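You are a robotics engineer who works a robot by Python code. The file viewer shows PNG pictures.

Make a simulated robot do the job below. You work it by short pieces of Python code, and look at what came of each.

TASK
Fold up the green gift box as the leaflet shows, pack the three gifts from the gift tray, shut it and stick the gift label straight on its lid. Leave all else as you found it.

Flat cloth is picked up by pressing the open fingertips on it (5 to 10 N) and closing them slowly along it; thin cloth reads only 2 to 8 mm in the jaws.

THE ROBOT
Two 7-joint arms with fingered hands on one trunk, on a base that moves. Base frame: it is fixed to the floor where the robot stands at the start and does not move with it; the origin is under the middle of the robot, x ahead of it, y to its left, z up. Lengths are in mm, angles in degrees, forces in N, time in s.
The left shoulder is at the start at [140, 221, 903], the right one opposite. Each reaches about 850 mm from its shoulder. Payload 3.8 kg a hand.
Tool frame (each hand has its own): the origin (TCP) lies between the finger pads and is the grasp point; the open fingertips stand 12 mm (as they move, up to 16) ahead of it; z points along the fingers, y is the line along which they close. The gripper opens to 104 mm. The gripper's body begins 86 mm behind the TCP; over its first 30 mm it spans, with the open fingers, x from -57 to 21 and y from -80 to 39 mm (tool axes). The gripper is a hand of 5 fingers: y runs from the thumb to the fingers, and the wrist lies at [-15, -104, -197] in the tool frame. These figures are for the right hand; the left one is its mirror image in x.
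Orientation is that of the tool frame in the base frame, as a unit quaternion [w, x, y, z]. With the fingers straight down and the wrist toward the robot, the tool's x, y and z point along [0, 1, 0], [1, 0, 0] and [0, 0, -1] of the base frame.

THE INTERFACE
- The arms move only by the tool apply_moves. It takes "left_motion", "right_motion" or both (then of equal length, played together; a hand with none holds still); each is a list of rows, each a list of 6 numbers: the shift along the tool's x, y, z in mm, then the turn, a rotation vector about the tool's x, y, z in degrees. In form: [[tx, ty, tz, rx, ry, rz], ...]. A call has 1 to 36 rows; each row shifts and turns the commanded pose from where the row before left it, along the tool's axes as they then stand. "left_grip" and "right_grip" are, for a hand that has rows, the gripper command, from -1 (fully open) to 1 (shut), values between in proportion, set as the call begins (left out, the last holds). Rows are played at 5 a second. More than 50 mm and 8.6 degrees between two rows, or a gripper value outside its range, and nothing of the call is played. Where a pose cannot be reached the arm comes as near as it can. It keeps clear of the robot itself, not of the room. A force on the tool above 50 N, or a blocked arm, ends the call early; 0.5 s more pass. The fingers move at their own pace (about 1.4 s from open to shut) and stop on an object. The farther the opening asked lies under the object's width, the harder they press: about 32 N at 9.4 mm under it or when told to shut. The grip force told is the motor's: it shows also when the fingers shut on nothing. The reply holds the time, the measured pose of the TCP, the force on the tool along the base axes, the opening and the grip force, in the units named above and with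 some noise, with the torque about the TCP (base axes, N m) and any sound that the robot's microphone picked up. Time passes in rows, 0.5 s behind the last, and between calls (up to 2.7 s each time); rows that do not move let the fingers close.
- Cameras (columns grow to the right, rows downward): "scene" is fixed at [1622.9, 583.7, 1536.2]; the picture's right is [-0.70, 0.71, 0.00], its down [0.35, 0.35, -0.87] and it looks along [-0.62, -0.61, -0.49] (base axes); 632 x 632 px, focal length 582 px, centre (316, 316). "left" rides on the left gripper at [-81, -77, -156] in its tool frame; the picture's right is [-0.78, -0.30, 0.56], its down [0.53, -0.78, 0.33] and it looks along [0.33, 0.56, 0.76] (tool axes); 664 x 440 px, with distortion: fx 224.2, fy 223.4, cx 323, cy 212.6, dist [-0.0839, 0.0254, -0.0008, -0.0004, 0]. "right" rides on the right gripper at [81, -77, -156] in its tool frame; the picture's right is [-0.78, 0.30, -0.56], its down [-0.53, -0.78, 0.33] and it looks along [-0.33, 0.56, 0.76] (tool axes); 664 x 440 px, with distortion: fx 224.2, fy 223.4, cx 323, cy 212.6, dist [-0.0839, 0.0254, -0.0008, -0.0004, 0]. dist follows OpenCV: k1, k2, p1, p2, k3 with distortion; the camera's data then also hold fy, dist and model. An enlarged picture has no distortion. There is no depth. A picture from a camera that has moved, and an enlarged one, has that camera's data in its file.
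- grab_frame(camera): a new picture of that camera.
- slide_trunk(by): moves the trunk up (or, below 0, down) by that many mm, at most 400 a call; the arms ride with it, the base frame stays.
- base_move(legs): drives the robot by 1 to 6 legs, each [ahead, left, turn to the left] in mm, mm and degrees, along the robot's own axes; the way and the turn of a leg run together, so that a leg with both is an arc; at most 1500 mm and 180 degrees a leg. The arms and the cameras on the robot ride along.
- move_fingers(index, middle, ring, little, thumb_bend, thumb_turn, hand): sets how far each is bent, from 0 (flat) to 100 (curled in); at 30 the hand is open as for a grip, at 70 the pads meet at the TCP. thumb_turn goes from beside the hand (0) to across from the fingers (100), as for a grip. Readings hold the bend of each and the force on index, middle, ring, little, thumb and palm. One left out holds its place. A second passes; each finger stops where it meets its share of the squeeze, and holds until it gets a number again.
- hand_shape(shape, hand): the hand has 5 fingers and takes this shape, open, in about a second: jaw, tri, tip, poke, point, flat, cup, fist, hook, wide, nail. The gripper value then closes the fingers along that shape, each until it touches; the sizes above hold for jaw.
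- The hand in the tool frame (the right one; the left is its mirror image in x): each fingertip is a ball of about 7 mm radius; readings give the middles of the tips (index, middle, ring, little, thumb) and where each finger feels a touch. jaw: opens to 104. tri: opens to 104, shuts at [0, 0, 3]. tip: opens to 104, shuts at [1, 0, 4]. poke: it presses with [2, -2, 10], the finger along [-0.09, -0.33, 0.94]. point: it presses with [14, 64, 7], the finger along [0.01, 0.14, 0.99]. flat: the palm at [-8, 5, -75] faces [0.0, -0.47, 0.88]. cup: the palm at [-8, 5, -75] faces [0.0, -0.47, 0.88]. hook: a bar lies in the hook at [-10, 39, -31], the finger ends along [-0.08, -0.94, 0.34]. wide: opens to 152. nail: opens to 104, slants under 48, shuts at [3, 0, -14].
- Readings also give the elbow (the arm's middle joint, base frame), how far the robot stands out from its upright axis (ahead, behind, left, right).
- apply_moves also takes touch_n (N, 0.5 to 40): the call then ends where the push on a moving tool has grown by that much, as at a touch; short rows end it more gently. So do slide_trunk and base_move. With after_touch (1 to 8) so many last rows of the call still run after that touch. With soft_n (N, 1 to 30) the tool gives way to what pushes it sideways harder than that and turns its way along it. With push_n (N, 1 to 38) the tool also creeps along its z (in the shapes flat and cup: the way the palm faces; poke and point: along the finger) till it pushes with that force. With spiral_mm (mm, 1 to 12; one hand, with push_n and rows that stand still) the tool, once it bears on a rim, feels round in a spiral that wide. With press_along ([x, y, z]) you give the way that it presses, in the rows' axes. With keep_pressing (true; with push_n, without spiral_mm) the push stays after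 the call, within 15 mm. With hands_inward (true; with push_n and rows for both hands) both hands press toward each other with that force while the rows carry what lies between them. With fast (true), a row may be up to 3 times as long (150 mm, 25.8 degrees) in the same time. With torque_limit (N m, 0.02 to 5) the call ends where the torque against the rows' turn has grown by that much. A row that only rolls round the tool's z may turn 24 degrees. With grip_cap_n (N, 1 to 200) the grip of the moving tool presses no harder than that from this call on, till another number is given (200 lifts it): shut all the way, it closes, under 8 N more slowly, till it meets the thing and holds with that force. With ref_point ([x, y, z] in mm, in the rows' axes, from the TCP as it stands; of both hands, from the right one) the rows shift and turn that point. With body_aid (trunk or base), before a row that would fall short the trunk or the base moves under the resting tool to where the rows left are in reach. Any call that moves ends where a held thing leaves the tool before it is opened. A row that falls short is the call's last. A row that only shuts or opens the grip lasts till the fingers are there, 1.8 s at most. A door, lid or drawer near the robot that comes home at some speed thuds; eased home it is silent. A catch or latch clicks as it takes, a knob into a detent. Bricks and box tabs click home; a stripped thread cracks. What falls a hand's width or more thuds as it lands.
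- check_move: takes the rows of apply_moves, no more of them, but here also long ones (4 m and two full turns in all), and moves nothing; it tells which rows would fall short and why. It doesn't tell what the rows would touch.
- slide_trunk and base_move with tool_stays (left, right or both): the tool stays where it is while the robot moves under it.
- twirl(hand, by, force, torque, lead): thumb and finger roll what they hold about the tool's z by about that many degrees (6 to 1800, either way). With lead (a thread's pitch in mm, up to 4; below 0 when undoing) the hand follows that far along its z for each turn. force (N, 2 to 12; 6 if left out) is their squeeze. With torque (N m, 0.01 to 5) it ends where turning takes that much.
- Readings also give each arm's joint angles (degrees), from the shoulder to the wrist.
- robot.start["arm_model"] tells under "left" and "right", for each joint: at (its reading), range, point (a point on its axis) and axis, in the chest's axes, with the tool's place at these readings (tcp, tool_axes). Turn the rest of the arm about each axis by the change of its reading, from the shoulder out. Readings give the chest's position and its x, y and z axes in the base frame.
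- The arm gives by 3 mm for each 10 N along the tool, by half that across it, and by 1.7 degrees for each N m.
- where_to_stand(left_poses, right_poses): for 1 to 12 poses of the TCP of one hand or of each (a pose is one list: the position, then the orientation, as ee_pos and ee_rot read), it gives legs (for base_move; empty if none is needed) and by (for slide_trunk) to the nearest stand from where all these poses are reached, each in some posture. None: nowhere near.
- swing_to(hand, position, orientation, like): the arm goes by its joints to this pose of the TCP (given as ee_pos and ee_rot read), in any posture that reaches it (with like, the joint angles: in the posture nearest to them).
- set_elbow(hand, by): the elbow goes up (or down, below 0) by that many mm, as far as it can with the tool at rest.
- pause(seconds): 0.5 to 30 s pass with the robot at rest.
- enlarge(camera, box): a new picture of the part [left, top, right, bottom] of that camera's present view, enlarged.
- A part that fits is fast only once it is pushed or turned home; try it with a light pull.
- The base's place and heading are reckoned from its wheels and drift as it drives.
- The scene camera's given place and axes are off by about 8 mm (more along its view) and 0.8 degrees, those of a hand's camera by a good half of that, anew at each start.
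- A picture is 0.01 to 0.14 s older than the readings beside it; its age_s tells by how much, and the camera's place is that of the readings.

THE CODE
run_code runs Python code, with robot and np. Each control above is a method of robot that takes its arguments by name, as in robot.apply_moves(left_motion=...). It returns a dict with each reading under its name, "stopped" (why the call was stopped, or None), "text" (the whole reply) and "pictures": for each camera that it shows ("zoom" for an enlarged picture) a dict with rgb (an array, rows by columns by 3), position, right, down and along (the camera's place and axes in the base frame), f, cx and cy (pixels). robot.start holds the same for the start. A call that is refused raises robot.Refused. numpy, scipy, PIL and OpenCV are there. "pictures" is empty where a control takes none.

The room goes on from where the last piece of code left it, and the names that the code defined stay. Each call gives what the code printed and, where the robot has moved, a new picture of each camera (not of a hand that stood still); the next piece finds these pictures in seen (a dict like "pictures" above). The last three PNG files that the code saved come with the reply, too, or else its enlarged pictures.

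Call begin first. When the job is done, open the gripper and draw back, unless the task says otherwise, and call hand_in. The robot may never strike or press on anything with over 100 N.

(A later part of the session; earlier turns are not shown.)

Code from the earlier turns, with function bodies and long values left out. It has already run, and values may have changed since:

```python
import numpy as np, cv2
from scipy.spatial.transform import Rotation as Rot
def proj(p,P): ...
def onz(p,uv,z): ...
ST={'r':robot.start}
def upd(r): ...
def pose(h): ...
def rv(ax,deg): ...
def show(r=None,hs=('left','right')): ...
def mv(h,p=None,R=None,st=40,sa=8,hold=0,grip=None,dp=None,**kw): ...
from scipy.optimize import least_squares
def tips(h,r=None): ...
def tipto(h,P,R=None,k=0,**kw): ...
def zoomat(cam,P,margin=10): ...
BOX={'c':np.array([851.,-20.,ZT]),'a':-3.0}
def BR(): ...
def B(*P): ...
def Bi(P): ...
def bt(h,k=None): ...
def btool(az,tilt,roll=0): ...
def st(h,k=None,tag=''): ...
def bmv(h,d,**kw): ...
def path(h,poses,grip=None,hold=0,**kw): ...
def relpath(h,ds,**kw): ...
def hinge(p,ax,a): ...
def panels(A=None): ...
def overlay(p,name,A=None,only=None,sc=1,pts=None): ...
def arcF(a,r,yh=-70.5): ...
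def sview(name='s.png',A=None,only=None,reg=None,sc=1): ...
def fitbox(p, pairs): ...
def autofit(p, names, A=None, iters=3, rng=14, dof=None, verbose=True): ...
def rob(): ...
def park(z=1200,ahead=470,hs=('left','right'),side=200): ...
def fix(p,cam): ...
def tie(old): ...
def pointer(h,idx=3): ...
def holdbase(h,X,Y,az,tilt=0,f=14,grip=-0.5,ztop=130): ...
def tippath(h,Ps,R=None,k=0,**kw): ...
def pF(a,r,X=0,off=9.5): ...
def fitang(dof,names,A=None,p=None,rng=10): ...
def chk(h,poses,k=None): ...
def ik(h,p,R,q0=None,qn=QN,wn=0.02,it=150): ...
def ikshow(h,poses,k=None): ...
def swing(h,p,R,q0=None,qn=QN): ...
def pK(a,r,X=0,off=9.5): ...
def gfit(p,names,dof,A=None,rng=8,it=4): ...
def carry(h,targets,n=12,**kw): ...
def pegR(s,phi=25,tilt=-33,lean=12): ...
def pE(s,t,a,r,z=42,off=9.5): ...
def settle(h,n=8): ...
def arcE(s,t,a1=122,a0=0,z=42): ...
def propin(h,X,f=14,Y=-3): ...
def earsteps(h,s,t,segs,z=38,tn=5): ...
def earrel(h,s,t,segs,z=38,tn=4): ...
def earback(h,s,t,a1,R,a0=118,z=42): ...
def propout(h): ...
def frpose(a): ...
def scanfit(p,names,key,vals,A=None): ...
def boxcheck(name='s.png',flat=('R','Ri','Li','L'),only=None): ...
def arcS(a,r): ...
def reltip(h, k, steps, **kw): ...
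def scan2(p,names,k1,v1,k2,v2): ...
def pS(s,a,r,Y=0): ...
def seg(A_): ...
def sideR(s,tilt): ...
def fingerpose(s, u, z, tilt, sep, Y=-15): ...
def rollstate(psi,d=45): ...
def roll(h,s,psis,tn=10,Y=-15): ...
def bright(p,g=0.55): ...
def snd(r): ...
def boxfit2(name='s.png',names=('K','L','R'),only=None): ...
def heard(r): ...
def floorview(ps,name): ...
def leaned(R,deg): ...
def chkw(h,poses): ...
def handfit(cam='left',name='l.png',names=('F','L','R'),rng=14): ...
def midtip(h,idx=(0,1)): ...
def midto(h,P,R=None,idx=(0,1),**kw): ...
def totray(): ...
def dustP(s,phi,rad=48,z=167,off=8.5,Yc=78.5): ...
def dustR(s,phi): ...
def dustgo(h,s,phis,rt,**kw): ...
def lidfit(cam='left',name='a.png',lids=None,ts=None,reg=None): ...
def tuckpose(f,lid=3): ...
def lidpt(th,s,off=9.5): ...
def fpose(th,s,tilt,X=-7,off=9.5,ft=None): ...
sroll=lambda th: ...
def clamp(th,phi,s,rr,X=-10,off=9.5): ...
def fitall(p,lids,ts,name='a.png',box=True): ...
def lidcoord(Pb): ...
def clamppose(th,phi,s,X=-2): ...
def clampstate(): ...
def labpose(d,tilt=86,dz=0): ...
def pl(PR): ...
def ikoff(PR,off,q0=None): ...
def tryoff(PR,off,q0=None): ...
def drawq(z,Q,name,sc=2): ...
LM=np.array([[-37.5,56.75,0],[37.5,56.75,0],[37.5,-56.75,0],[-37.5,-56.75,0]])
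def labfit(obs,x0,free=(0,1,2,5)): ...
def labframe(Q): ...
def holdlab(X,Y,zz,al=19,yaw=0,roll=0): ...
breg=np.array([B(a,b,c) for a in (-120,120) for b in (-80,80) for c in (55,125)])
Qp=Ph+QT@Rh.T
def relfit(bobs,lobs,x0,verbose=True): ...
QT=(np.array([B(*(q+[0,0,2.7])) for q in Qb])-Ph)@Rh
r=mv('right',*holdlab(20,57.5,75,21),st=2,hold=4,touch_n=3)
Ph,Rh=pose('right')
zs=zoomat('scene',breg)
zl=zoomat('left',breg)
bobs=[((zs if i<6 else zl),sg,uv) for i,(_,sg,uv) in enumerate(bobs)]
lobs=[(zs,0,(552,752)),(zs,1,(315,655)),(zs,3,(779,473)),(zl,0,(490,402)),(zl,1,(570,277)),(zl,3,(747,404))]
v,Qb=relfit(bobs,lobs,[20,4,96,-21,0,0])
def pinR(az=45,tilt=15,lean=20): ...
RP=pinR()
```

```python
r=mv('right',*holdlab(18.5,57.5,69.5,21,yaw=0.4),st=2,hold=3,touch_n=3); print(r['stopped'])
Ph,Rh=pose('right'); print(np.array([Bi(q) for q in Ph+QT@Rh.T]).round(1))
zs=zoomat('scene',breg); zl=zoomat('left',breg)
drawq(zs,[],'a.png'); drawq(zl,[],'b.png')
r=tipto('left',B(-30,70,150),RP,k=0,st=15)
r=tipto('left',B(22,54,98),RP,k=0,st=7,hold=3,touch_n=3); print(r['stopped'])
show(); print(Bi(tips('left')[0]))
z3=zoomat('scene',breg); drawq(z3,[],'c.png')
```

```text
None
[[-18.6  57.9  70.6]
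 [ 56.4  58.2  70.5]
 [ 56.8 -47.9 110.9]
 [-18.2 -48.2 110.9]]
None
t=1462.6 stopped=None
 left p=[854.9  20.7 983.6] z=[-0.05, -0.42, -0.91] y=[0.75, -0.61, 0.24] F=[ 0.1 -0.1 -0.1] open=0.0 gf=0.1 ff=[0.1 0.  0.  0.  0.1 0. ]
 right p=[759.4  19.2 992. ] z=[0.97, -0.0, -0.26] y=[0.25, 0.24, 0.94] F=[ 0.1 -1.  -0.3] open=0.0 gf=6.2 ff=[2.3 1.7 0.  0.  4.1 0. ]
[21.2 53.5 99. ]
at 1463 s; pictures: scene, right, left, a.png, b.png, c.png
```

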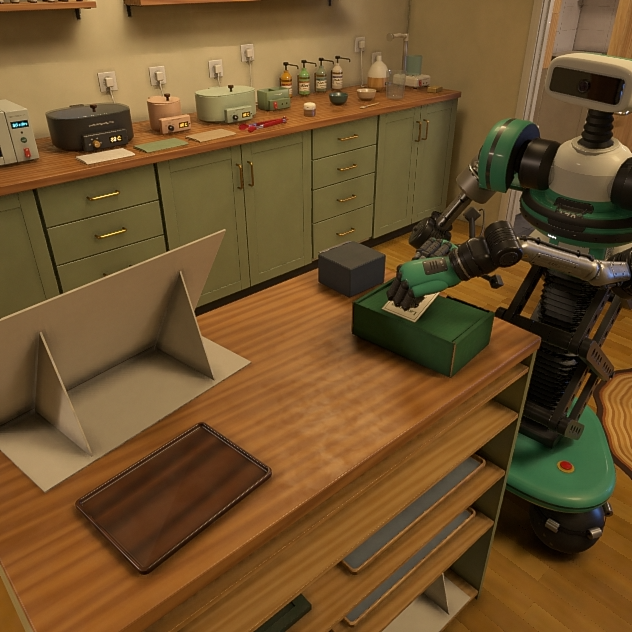

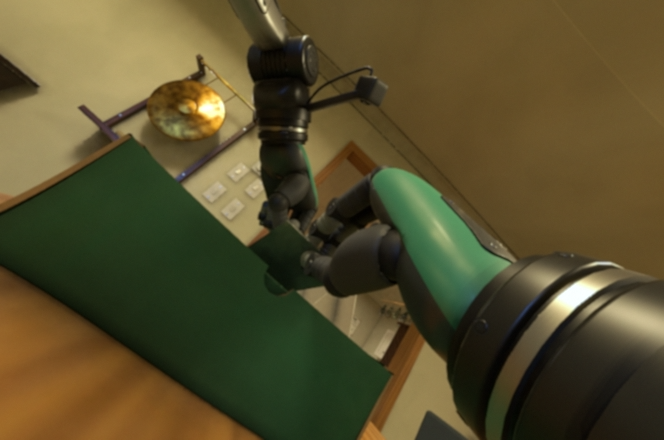

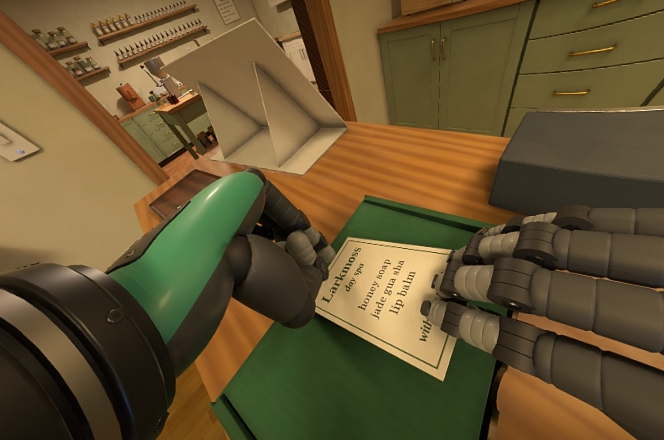

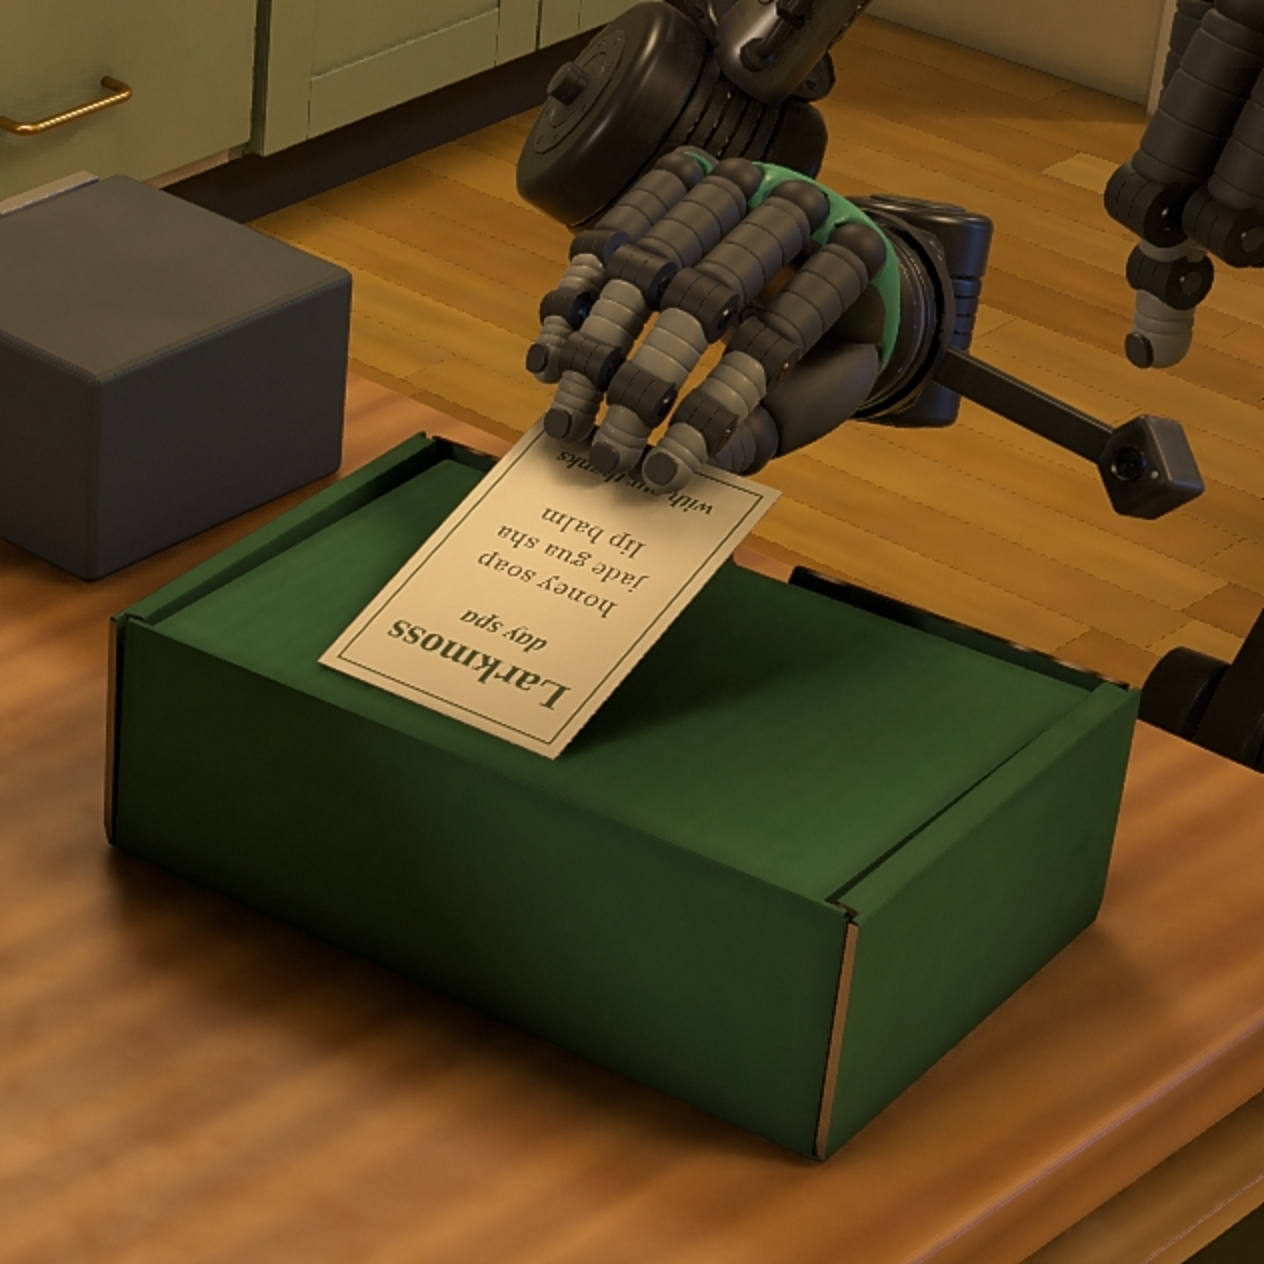

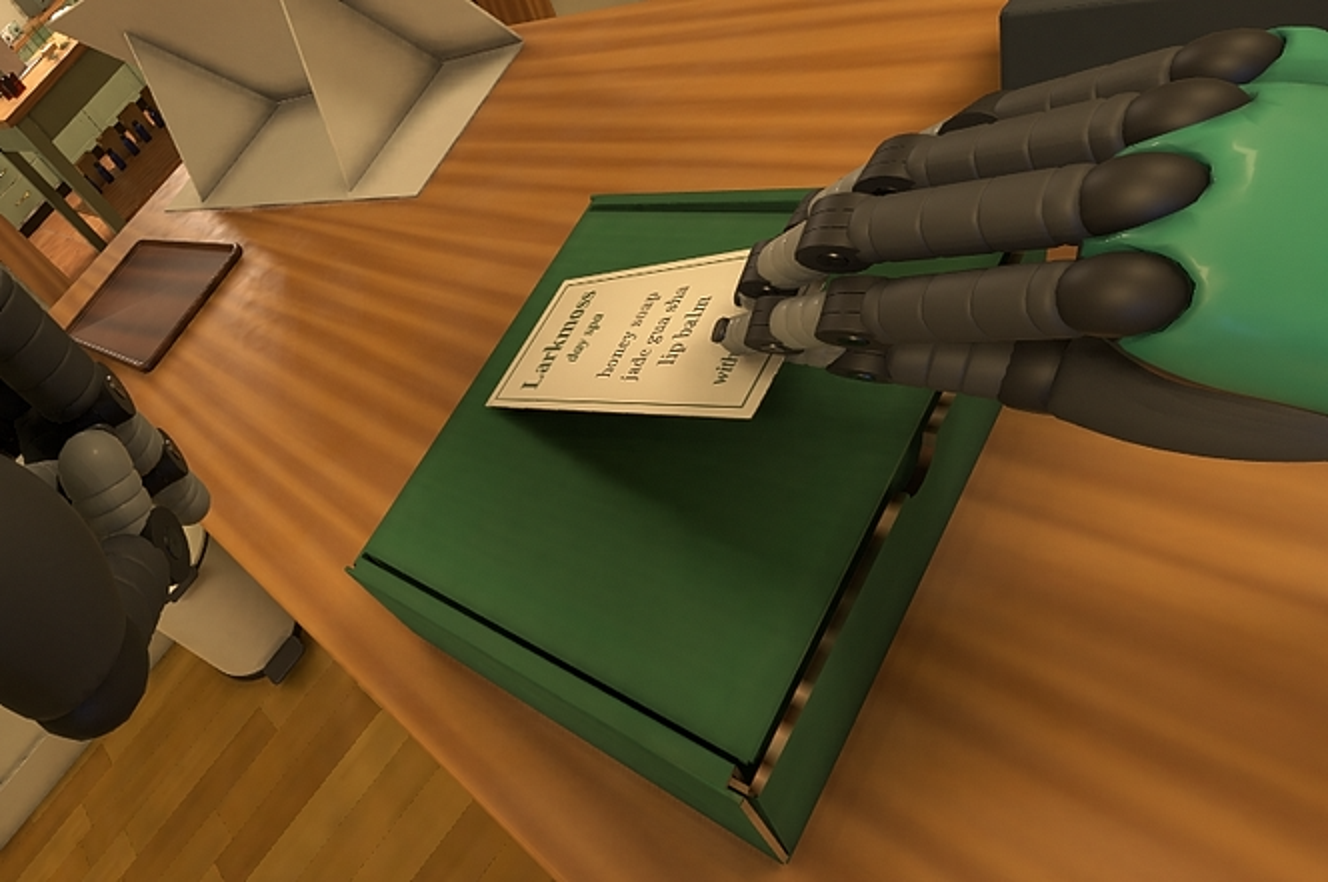

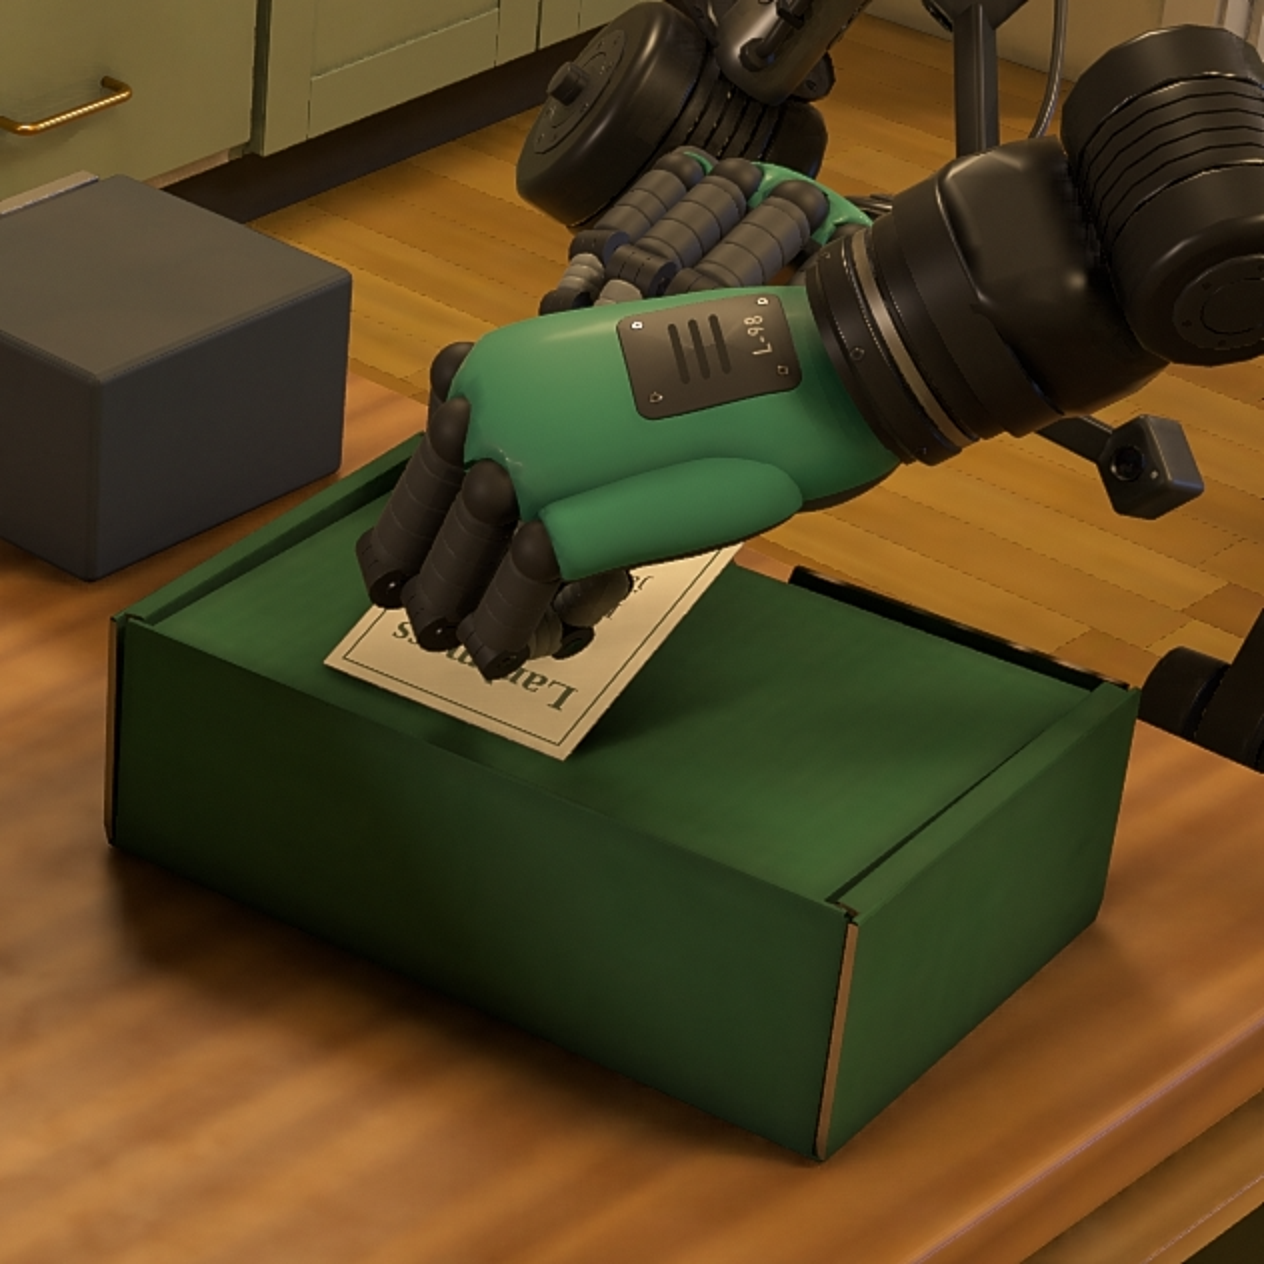

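```python
lobs=[(zs,0,(555,759)),(zs,1,(318,661)),(zs,3,(781,490)),(zl,0,(486,405)),(zl,1,(566,281)),(zl,3,(751,419))]
bobs=[((zs if i<6 else zl),sg,uv) for i,(_,sg,uv) in enumerate(bobs)]
v,Qb=relfit(bobs,lobs,[20,4,92,-19,0,0])
V0=v.copy()
def scene2box(z,uv,zz,v=V0):
    o=v[9:13]; P=onz(z,np.array(uv)/2,BOX['c'][2]+zz+o[2]); return rv(np.array([0,0,1.]),-o[3])@(Bi(P)-o[:3])
zt=(Qb[0,2]+Qb[1,2])/2
for uv in [(555,759),(318,661),(565,759),(323,663)]: print(uv,scene2box(z3,uv,zt).round(1))
zl2=zoomat('left',np.array([B(a,b,c) for a in (-40,118) for b in (-60,78) for c in (70,110)])); drawq(zl2,[tips('left')[0]],'b.png')
```

```text
label [ 19.6   5.   89.7 -18.5  -0.5  -0.2] dims [115.9  74.6  70.6] cams [ 2.7 -7.5  0.3  0.4  1.8  1.9 -1.1 -0. ]
res [ 0.  -0.  -0.1  0.2 -0.1 -0.1 -0.4  0.1  0.3  0.6  0.3 -0.6  0.4 -0.4 -0.1 -0.1 -1.9  0.3  1.5 -0.  -0.7 -0.2 -0.   0.   0.7  0.1  0.2  0.1 -0.3
  0.3  0.2 -0.3]
[[-17.5  59.   71.4]
 [ 57.5  58.7  72. ]
 [ 56.8 -48.9 108. ]
 [-18.2 -48.6 107.4]] top mid [20.  58.9 71.7]
(555, 759) [-18.5  59.3  71.7]
(318, 661) [57.8 58.2 71.7]
(565, 759) [-20.5  57.6  71.7]
(323, 663) [56.2 58.2 71.7]
at 1463 s; pictures: b.png
```

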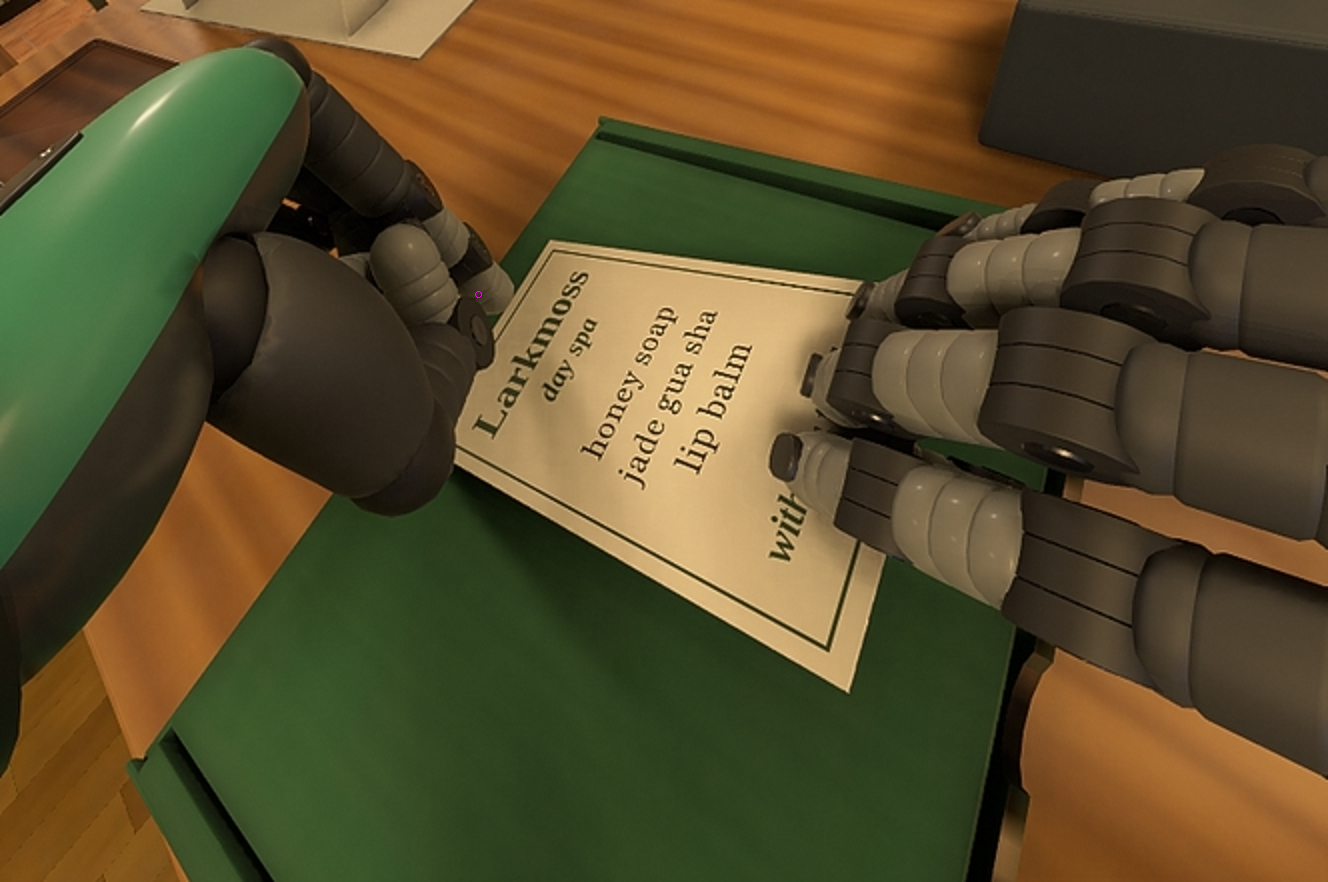

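```python
def topcorners(z,guess,w=7):
    # refine the two far corners from the label's bright outline
    im=z['rgb'].astype(float); m=((im[...,0]>95)&(im[...,0]>im[...,1]*1.02)).astype(np.uint8)
    out=[]
    for (u,v_),d in guess:
        u/=2; v_/=2; ys,xs=np.nonzero(m[int(v_-w):int(v_+w),int(u-w):int(u+w)]); xs=xs+int(u-w); ys=ys+int(v_-w)
        k=np.argmax(xs*d[0]+ys*d[1]); out.append(((xs[k]+.5)*2,(ys[k]+.5)*2))
    return out
Ph,Rh=pose('right')
r=mv('right',Ph+np.array([0,0,0.3]),rv(np.array([0,0,1.]),-1.1)@Rh,hold=3)
z3=zoomat('scene',breg)
for uv in topcorners(z3,[((560,759),(0.1,1)),((320,662),(-1,0.1))]): print(uv,scene2box(z3,uv,zt).round(1))
r=tipto('left',B(22,53.5,88),RP,k=0,st=3,hold=1,touch_n=2.5); print(r['stopped'],Bi(tips('left')[0]))
r=mv('left',dp=np.array([0,0,-11.]),st=1,touch_n=1.8); print(r['stopped'])
show(); print(Bi(tips('left')[0]))
z3=zoomat('scene',breg); drawq(z3,[],'a.png')
for uv in topcorners(z3,[((560,759),(0.1,1)),((320,662),(-1,0.1))]): print(uv,scene2box(z3,uv,zt).round(1))
zl2=zoomat('left',np.array([B(a,b,c) for a in (-40,118) for b in (-60,78) for c in (70,110)])); drawq(zl2,[tips('left')[0]],'b.png')
```

```text
(np.float64(559.0), np.float64(757.0)) [-18.7  57.8  71.7]
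(np.float64(321.0), np.float64(659.0)) [57.8 56.8 71.7]
None [23.7 53.9 85.7]
stopped in row 8 (left hand): the force on the tool changed by as much as was asked; the commanded pose now lies on the row's line, as far along as the tool got
t=1466.9 stopped=stopped in row 8 (left hand): the force on the tool changed by as much as was asked; the commanded pose now lies on the row's line, as far along as the tool got
 left p=[856.1  19.2 965.5] z=[-0.05, -0.42, -0.91] y=[0.75, -0.62, 0.24] F=[-0.1 -0.4  1.5] open=0.0 gf=0.1 ff=[1.4 0.  0.  0.1 0.  0. ]
 right p=[759.1  19.2 992.5] z=[0.97, -0.02, -0.26] y=[0.26, 0.24, 0.94] F=[0.3 0.  0.1] open=0.0 gf=6.0 ff=[2.1 1.9 0.1 0.  4.2 0. ]
[22.7 54.6 80.9]
(np.float64(557.0), np.float64(757.0)) [-18.4  58.1  71.7]
(np.float64(321.0), np.float64(665.0)) [55.9 59.4 71.7]
at 1467 s; pictures: scene, left, a.png, b.png
```

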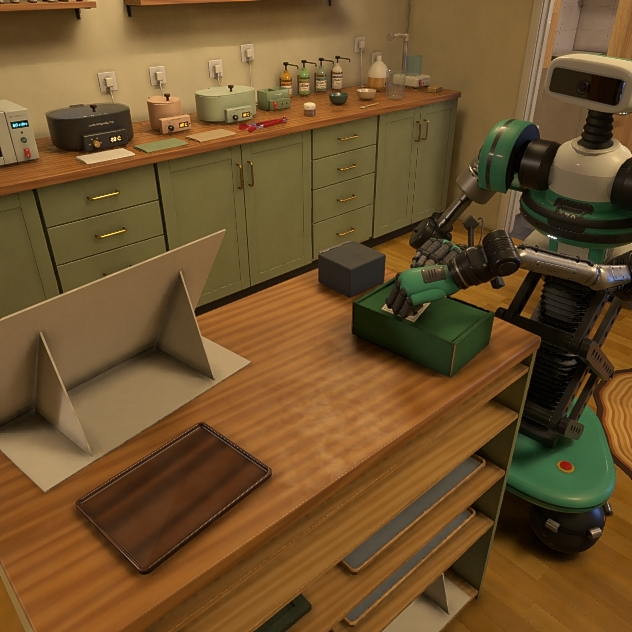

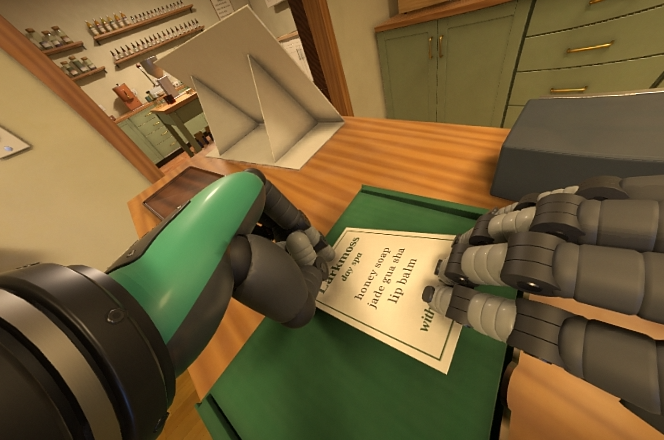

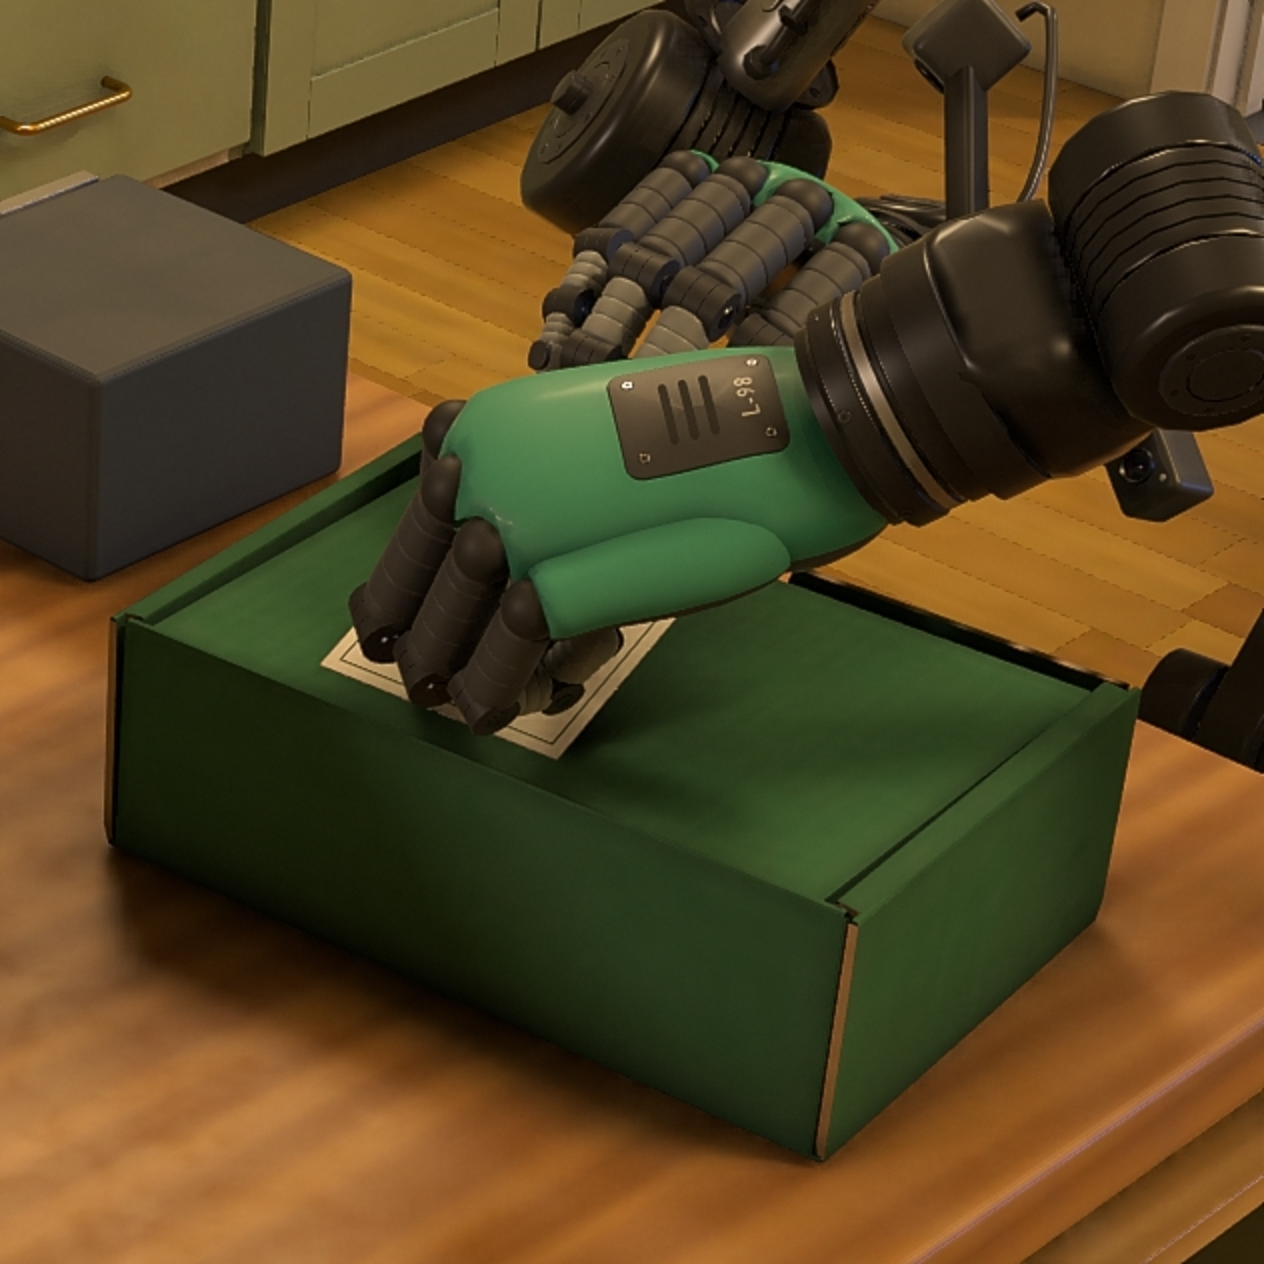

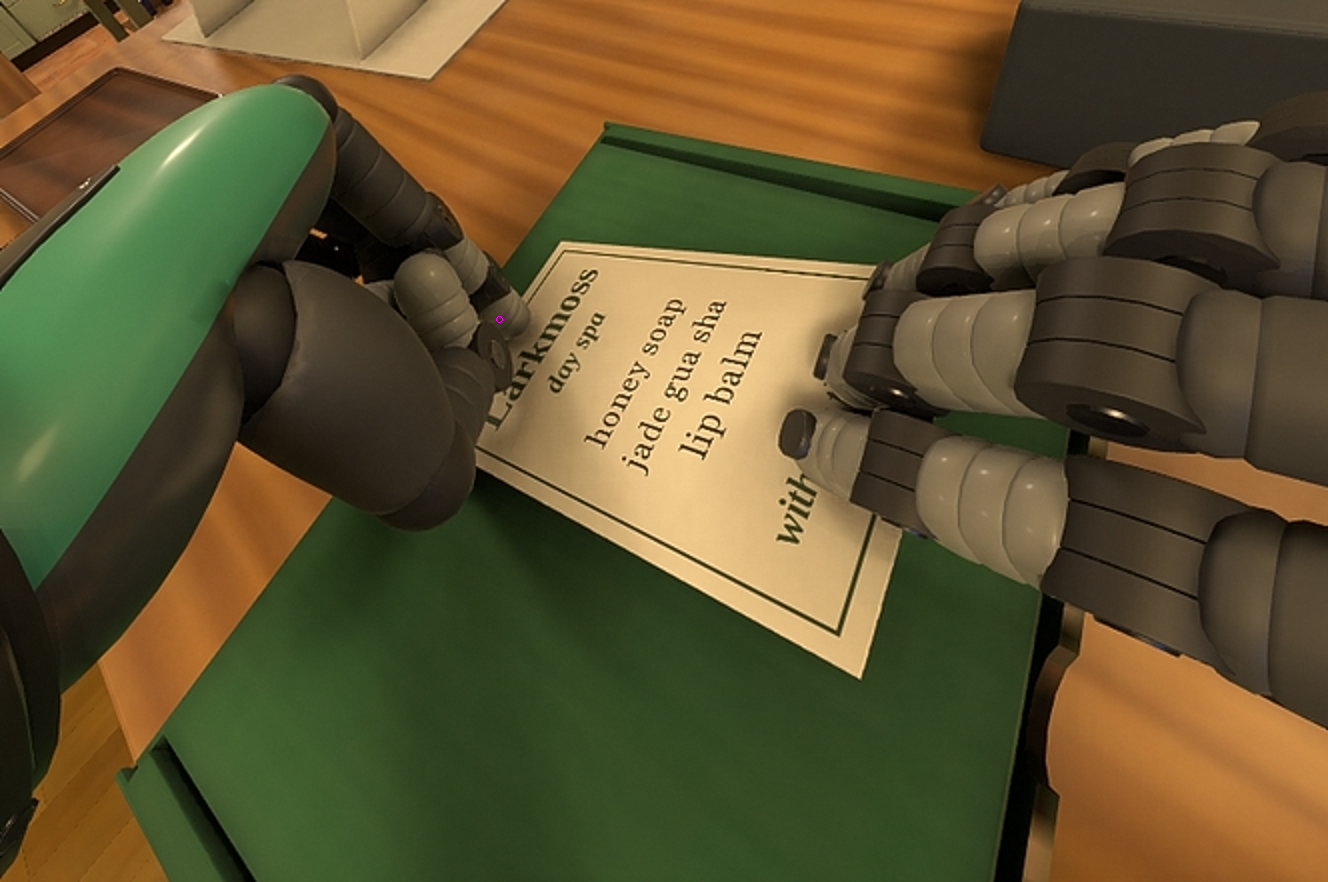

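```python
Rl=pose('left')[1]; dn=(Rl.T@np.array([0,0,-1.])).tolist()
r=robot.apply_moves(left_motion=[[0,0,0,0,0,0]]*4,push_n=2.5,keep_pressing=True,press_along=dn);upd(r)
print(r['left_finger forces'],ST['r']['right_bend'])
r=robot.move_fingers(hand='right',index=55,middle=55,ring=55,little=55);upd(r)
show(); print(r['right_bend'],np.round([Bi(t) for t in tips('right')],1))
zl2=zoomat('left',np.array([B(a,b,c) for a in (-40,118) for b in (-60,78) for c in (70,110)])); drawq(zl2,[],'a.png')
z3=zoomat('scene',breg); drawq(z3,[],'b.png')
for uv in topcorners(z3,[((560,759),(0.1,1)),((320,662),(-1,0.1))]): print(uv,scene2box(z3,uv,zt).round(1))
```

```text
[2.6, 0.1, 0.0, 0.1, 0.0, 0.0] [70.0, 71.0, 72.0, 72.0, 69.0, 100.0]
t=1469.2 stopped=None
 left p=[856.   20.  965.3] z=[-0.05, -0.42, -0.91] y=[0.75, -0.62, 0.25] F=[ 0.4 -1.4  2.6] open=0.0 gf=0.0 ff=[2.7 0.  0.1 0.  0.  0. ]
 right p=[758.7  20.  992.8] z=[0.97, -0.02, -0.26] y=[0.26, 0.24, 0.94] F=[ 0.3 -0.7  0.6] open=5.7 gf=0.3 ff=[0.1 0.  0.1 0.  0.3 0. ]
[67.0, 69.0, 71.0, 71.0, 69.0, 100.0] [[ 10.5 -35.3 118.7]
 [ 26.1 -35.  119.7]
 [ 43.  -38.5 121.2]
 [ 56.4 -49.8 129.3]
 [ 19.1 -40.2 100.9]]
(np.float64(557.0), np.float64(757.0)) [-18.4  58.1  71.7]
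(np.float64(323.0), np.float64(665.0)) [55.5 59.1 71.7]
at 1469 s; pictures: scene, right, a.png, b.png
```

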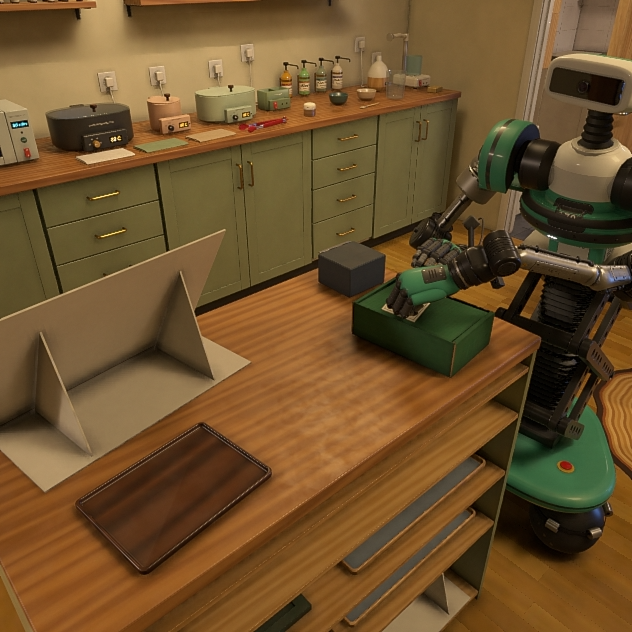

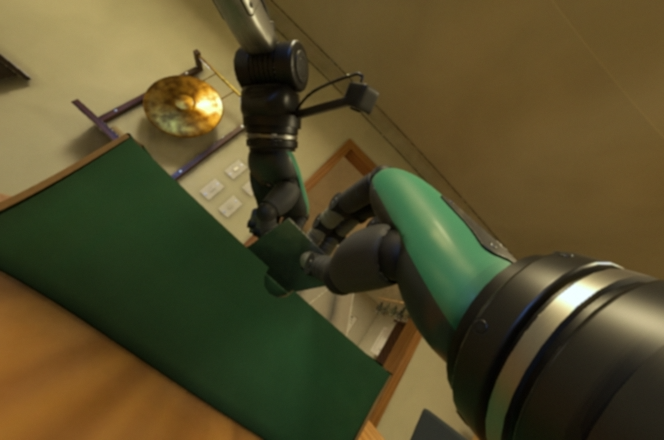

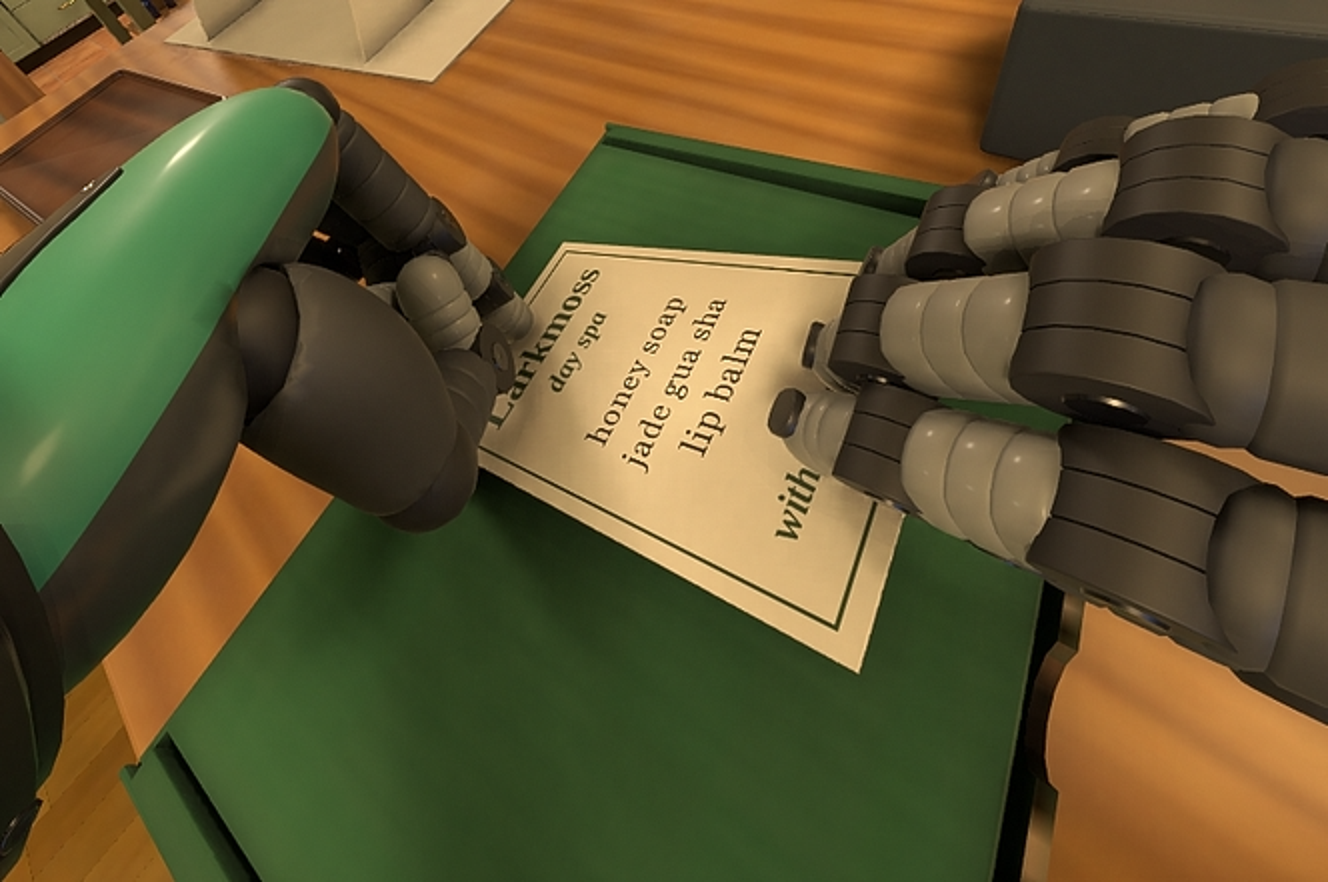

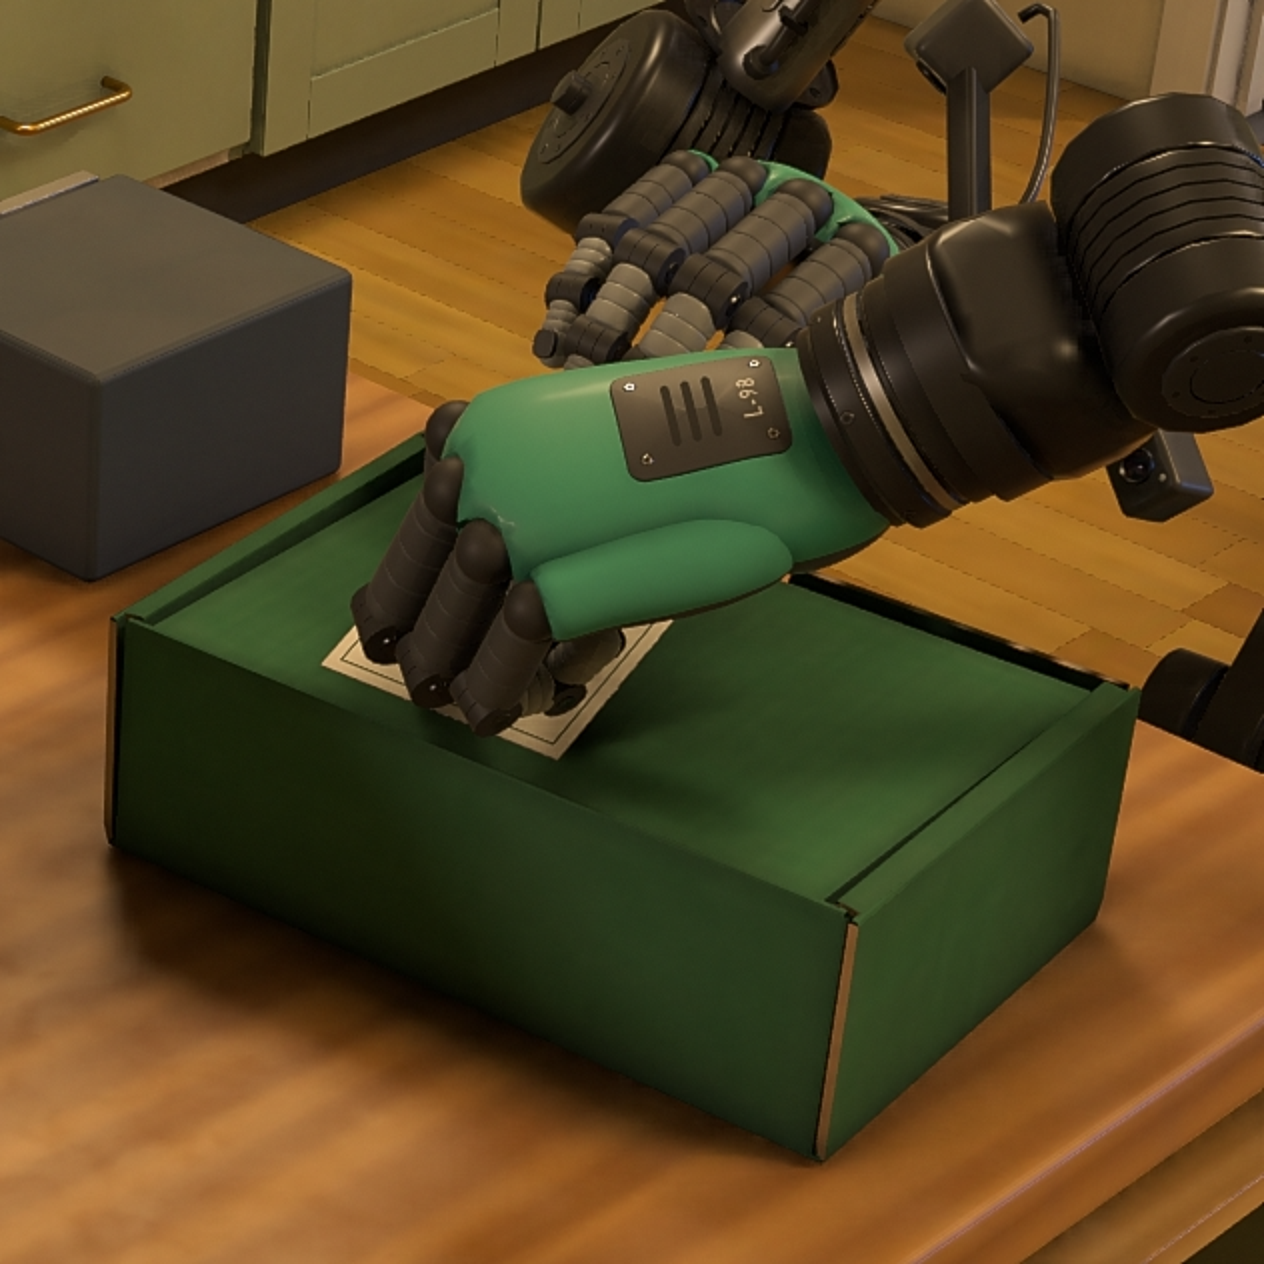

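```python
r=mv('right',dp=BR()@np.array([0,-2.5,-7.]),st=1.5,hold=3,touch_n=3); print(r['stopped'])
show(); print(r['right_bend'],np.round([Bi(t) for t in tips('right')],1))
zl2=zoomat('left',np.array([B(a,b,c) for a in (-40,118) for b in (-60,78) for c in (70,110)])); drawq(zl2,[],'a.png')
z3=zoomat('scene',breg); 
for uv in topcorners(z3,[((560,759),(0.1,1)),((320,662),(-1,0.1))]): print(uv,scene2box(z3,uv,zt).round(1))
```

```text
None
t=1471.3 stopped=None
 left p=[855.9  20.1 965.2] z=[-0.05, -0.42, -0.91] y=[0.75, -0.62, 0.25] F=[ 1.  -0.2  2.3] open=0.0 gf=0.0 ff=[2.6 0.  0.1 0.1 0.1 0.1]
 right p=[757.   17.4 985.4] z=[0.97, -0.02, -0.26] y=[0.26, 0.24, 0.94] F=[-0.2  0.5 -0.3] open=18.9 gf=0.3 ff=[0.  0.  0.  0.1 0.  0. ]
[56.0, 55.0, 63.0, 58.0, 70.0, 100.0] [[  8.5 -32.8 124.1]
 [ 24.9 -28.8 127.1]
 [ 42.5 -37.1 125. ]
 [ 55.2 -46.8 138.4]
 [ 20.8 -42.4  94.2]]
(np.float64(557.0), np.float64(757.0)) [-18.4  58.1  71.7]
(np.float64(323.0), np.float64(665.0)) [55.5 59.1 71.7]
at 1471 s; pictures: scene, right, a.png
```

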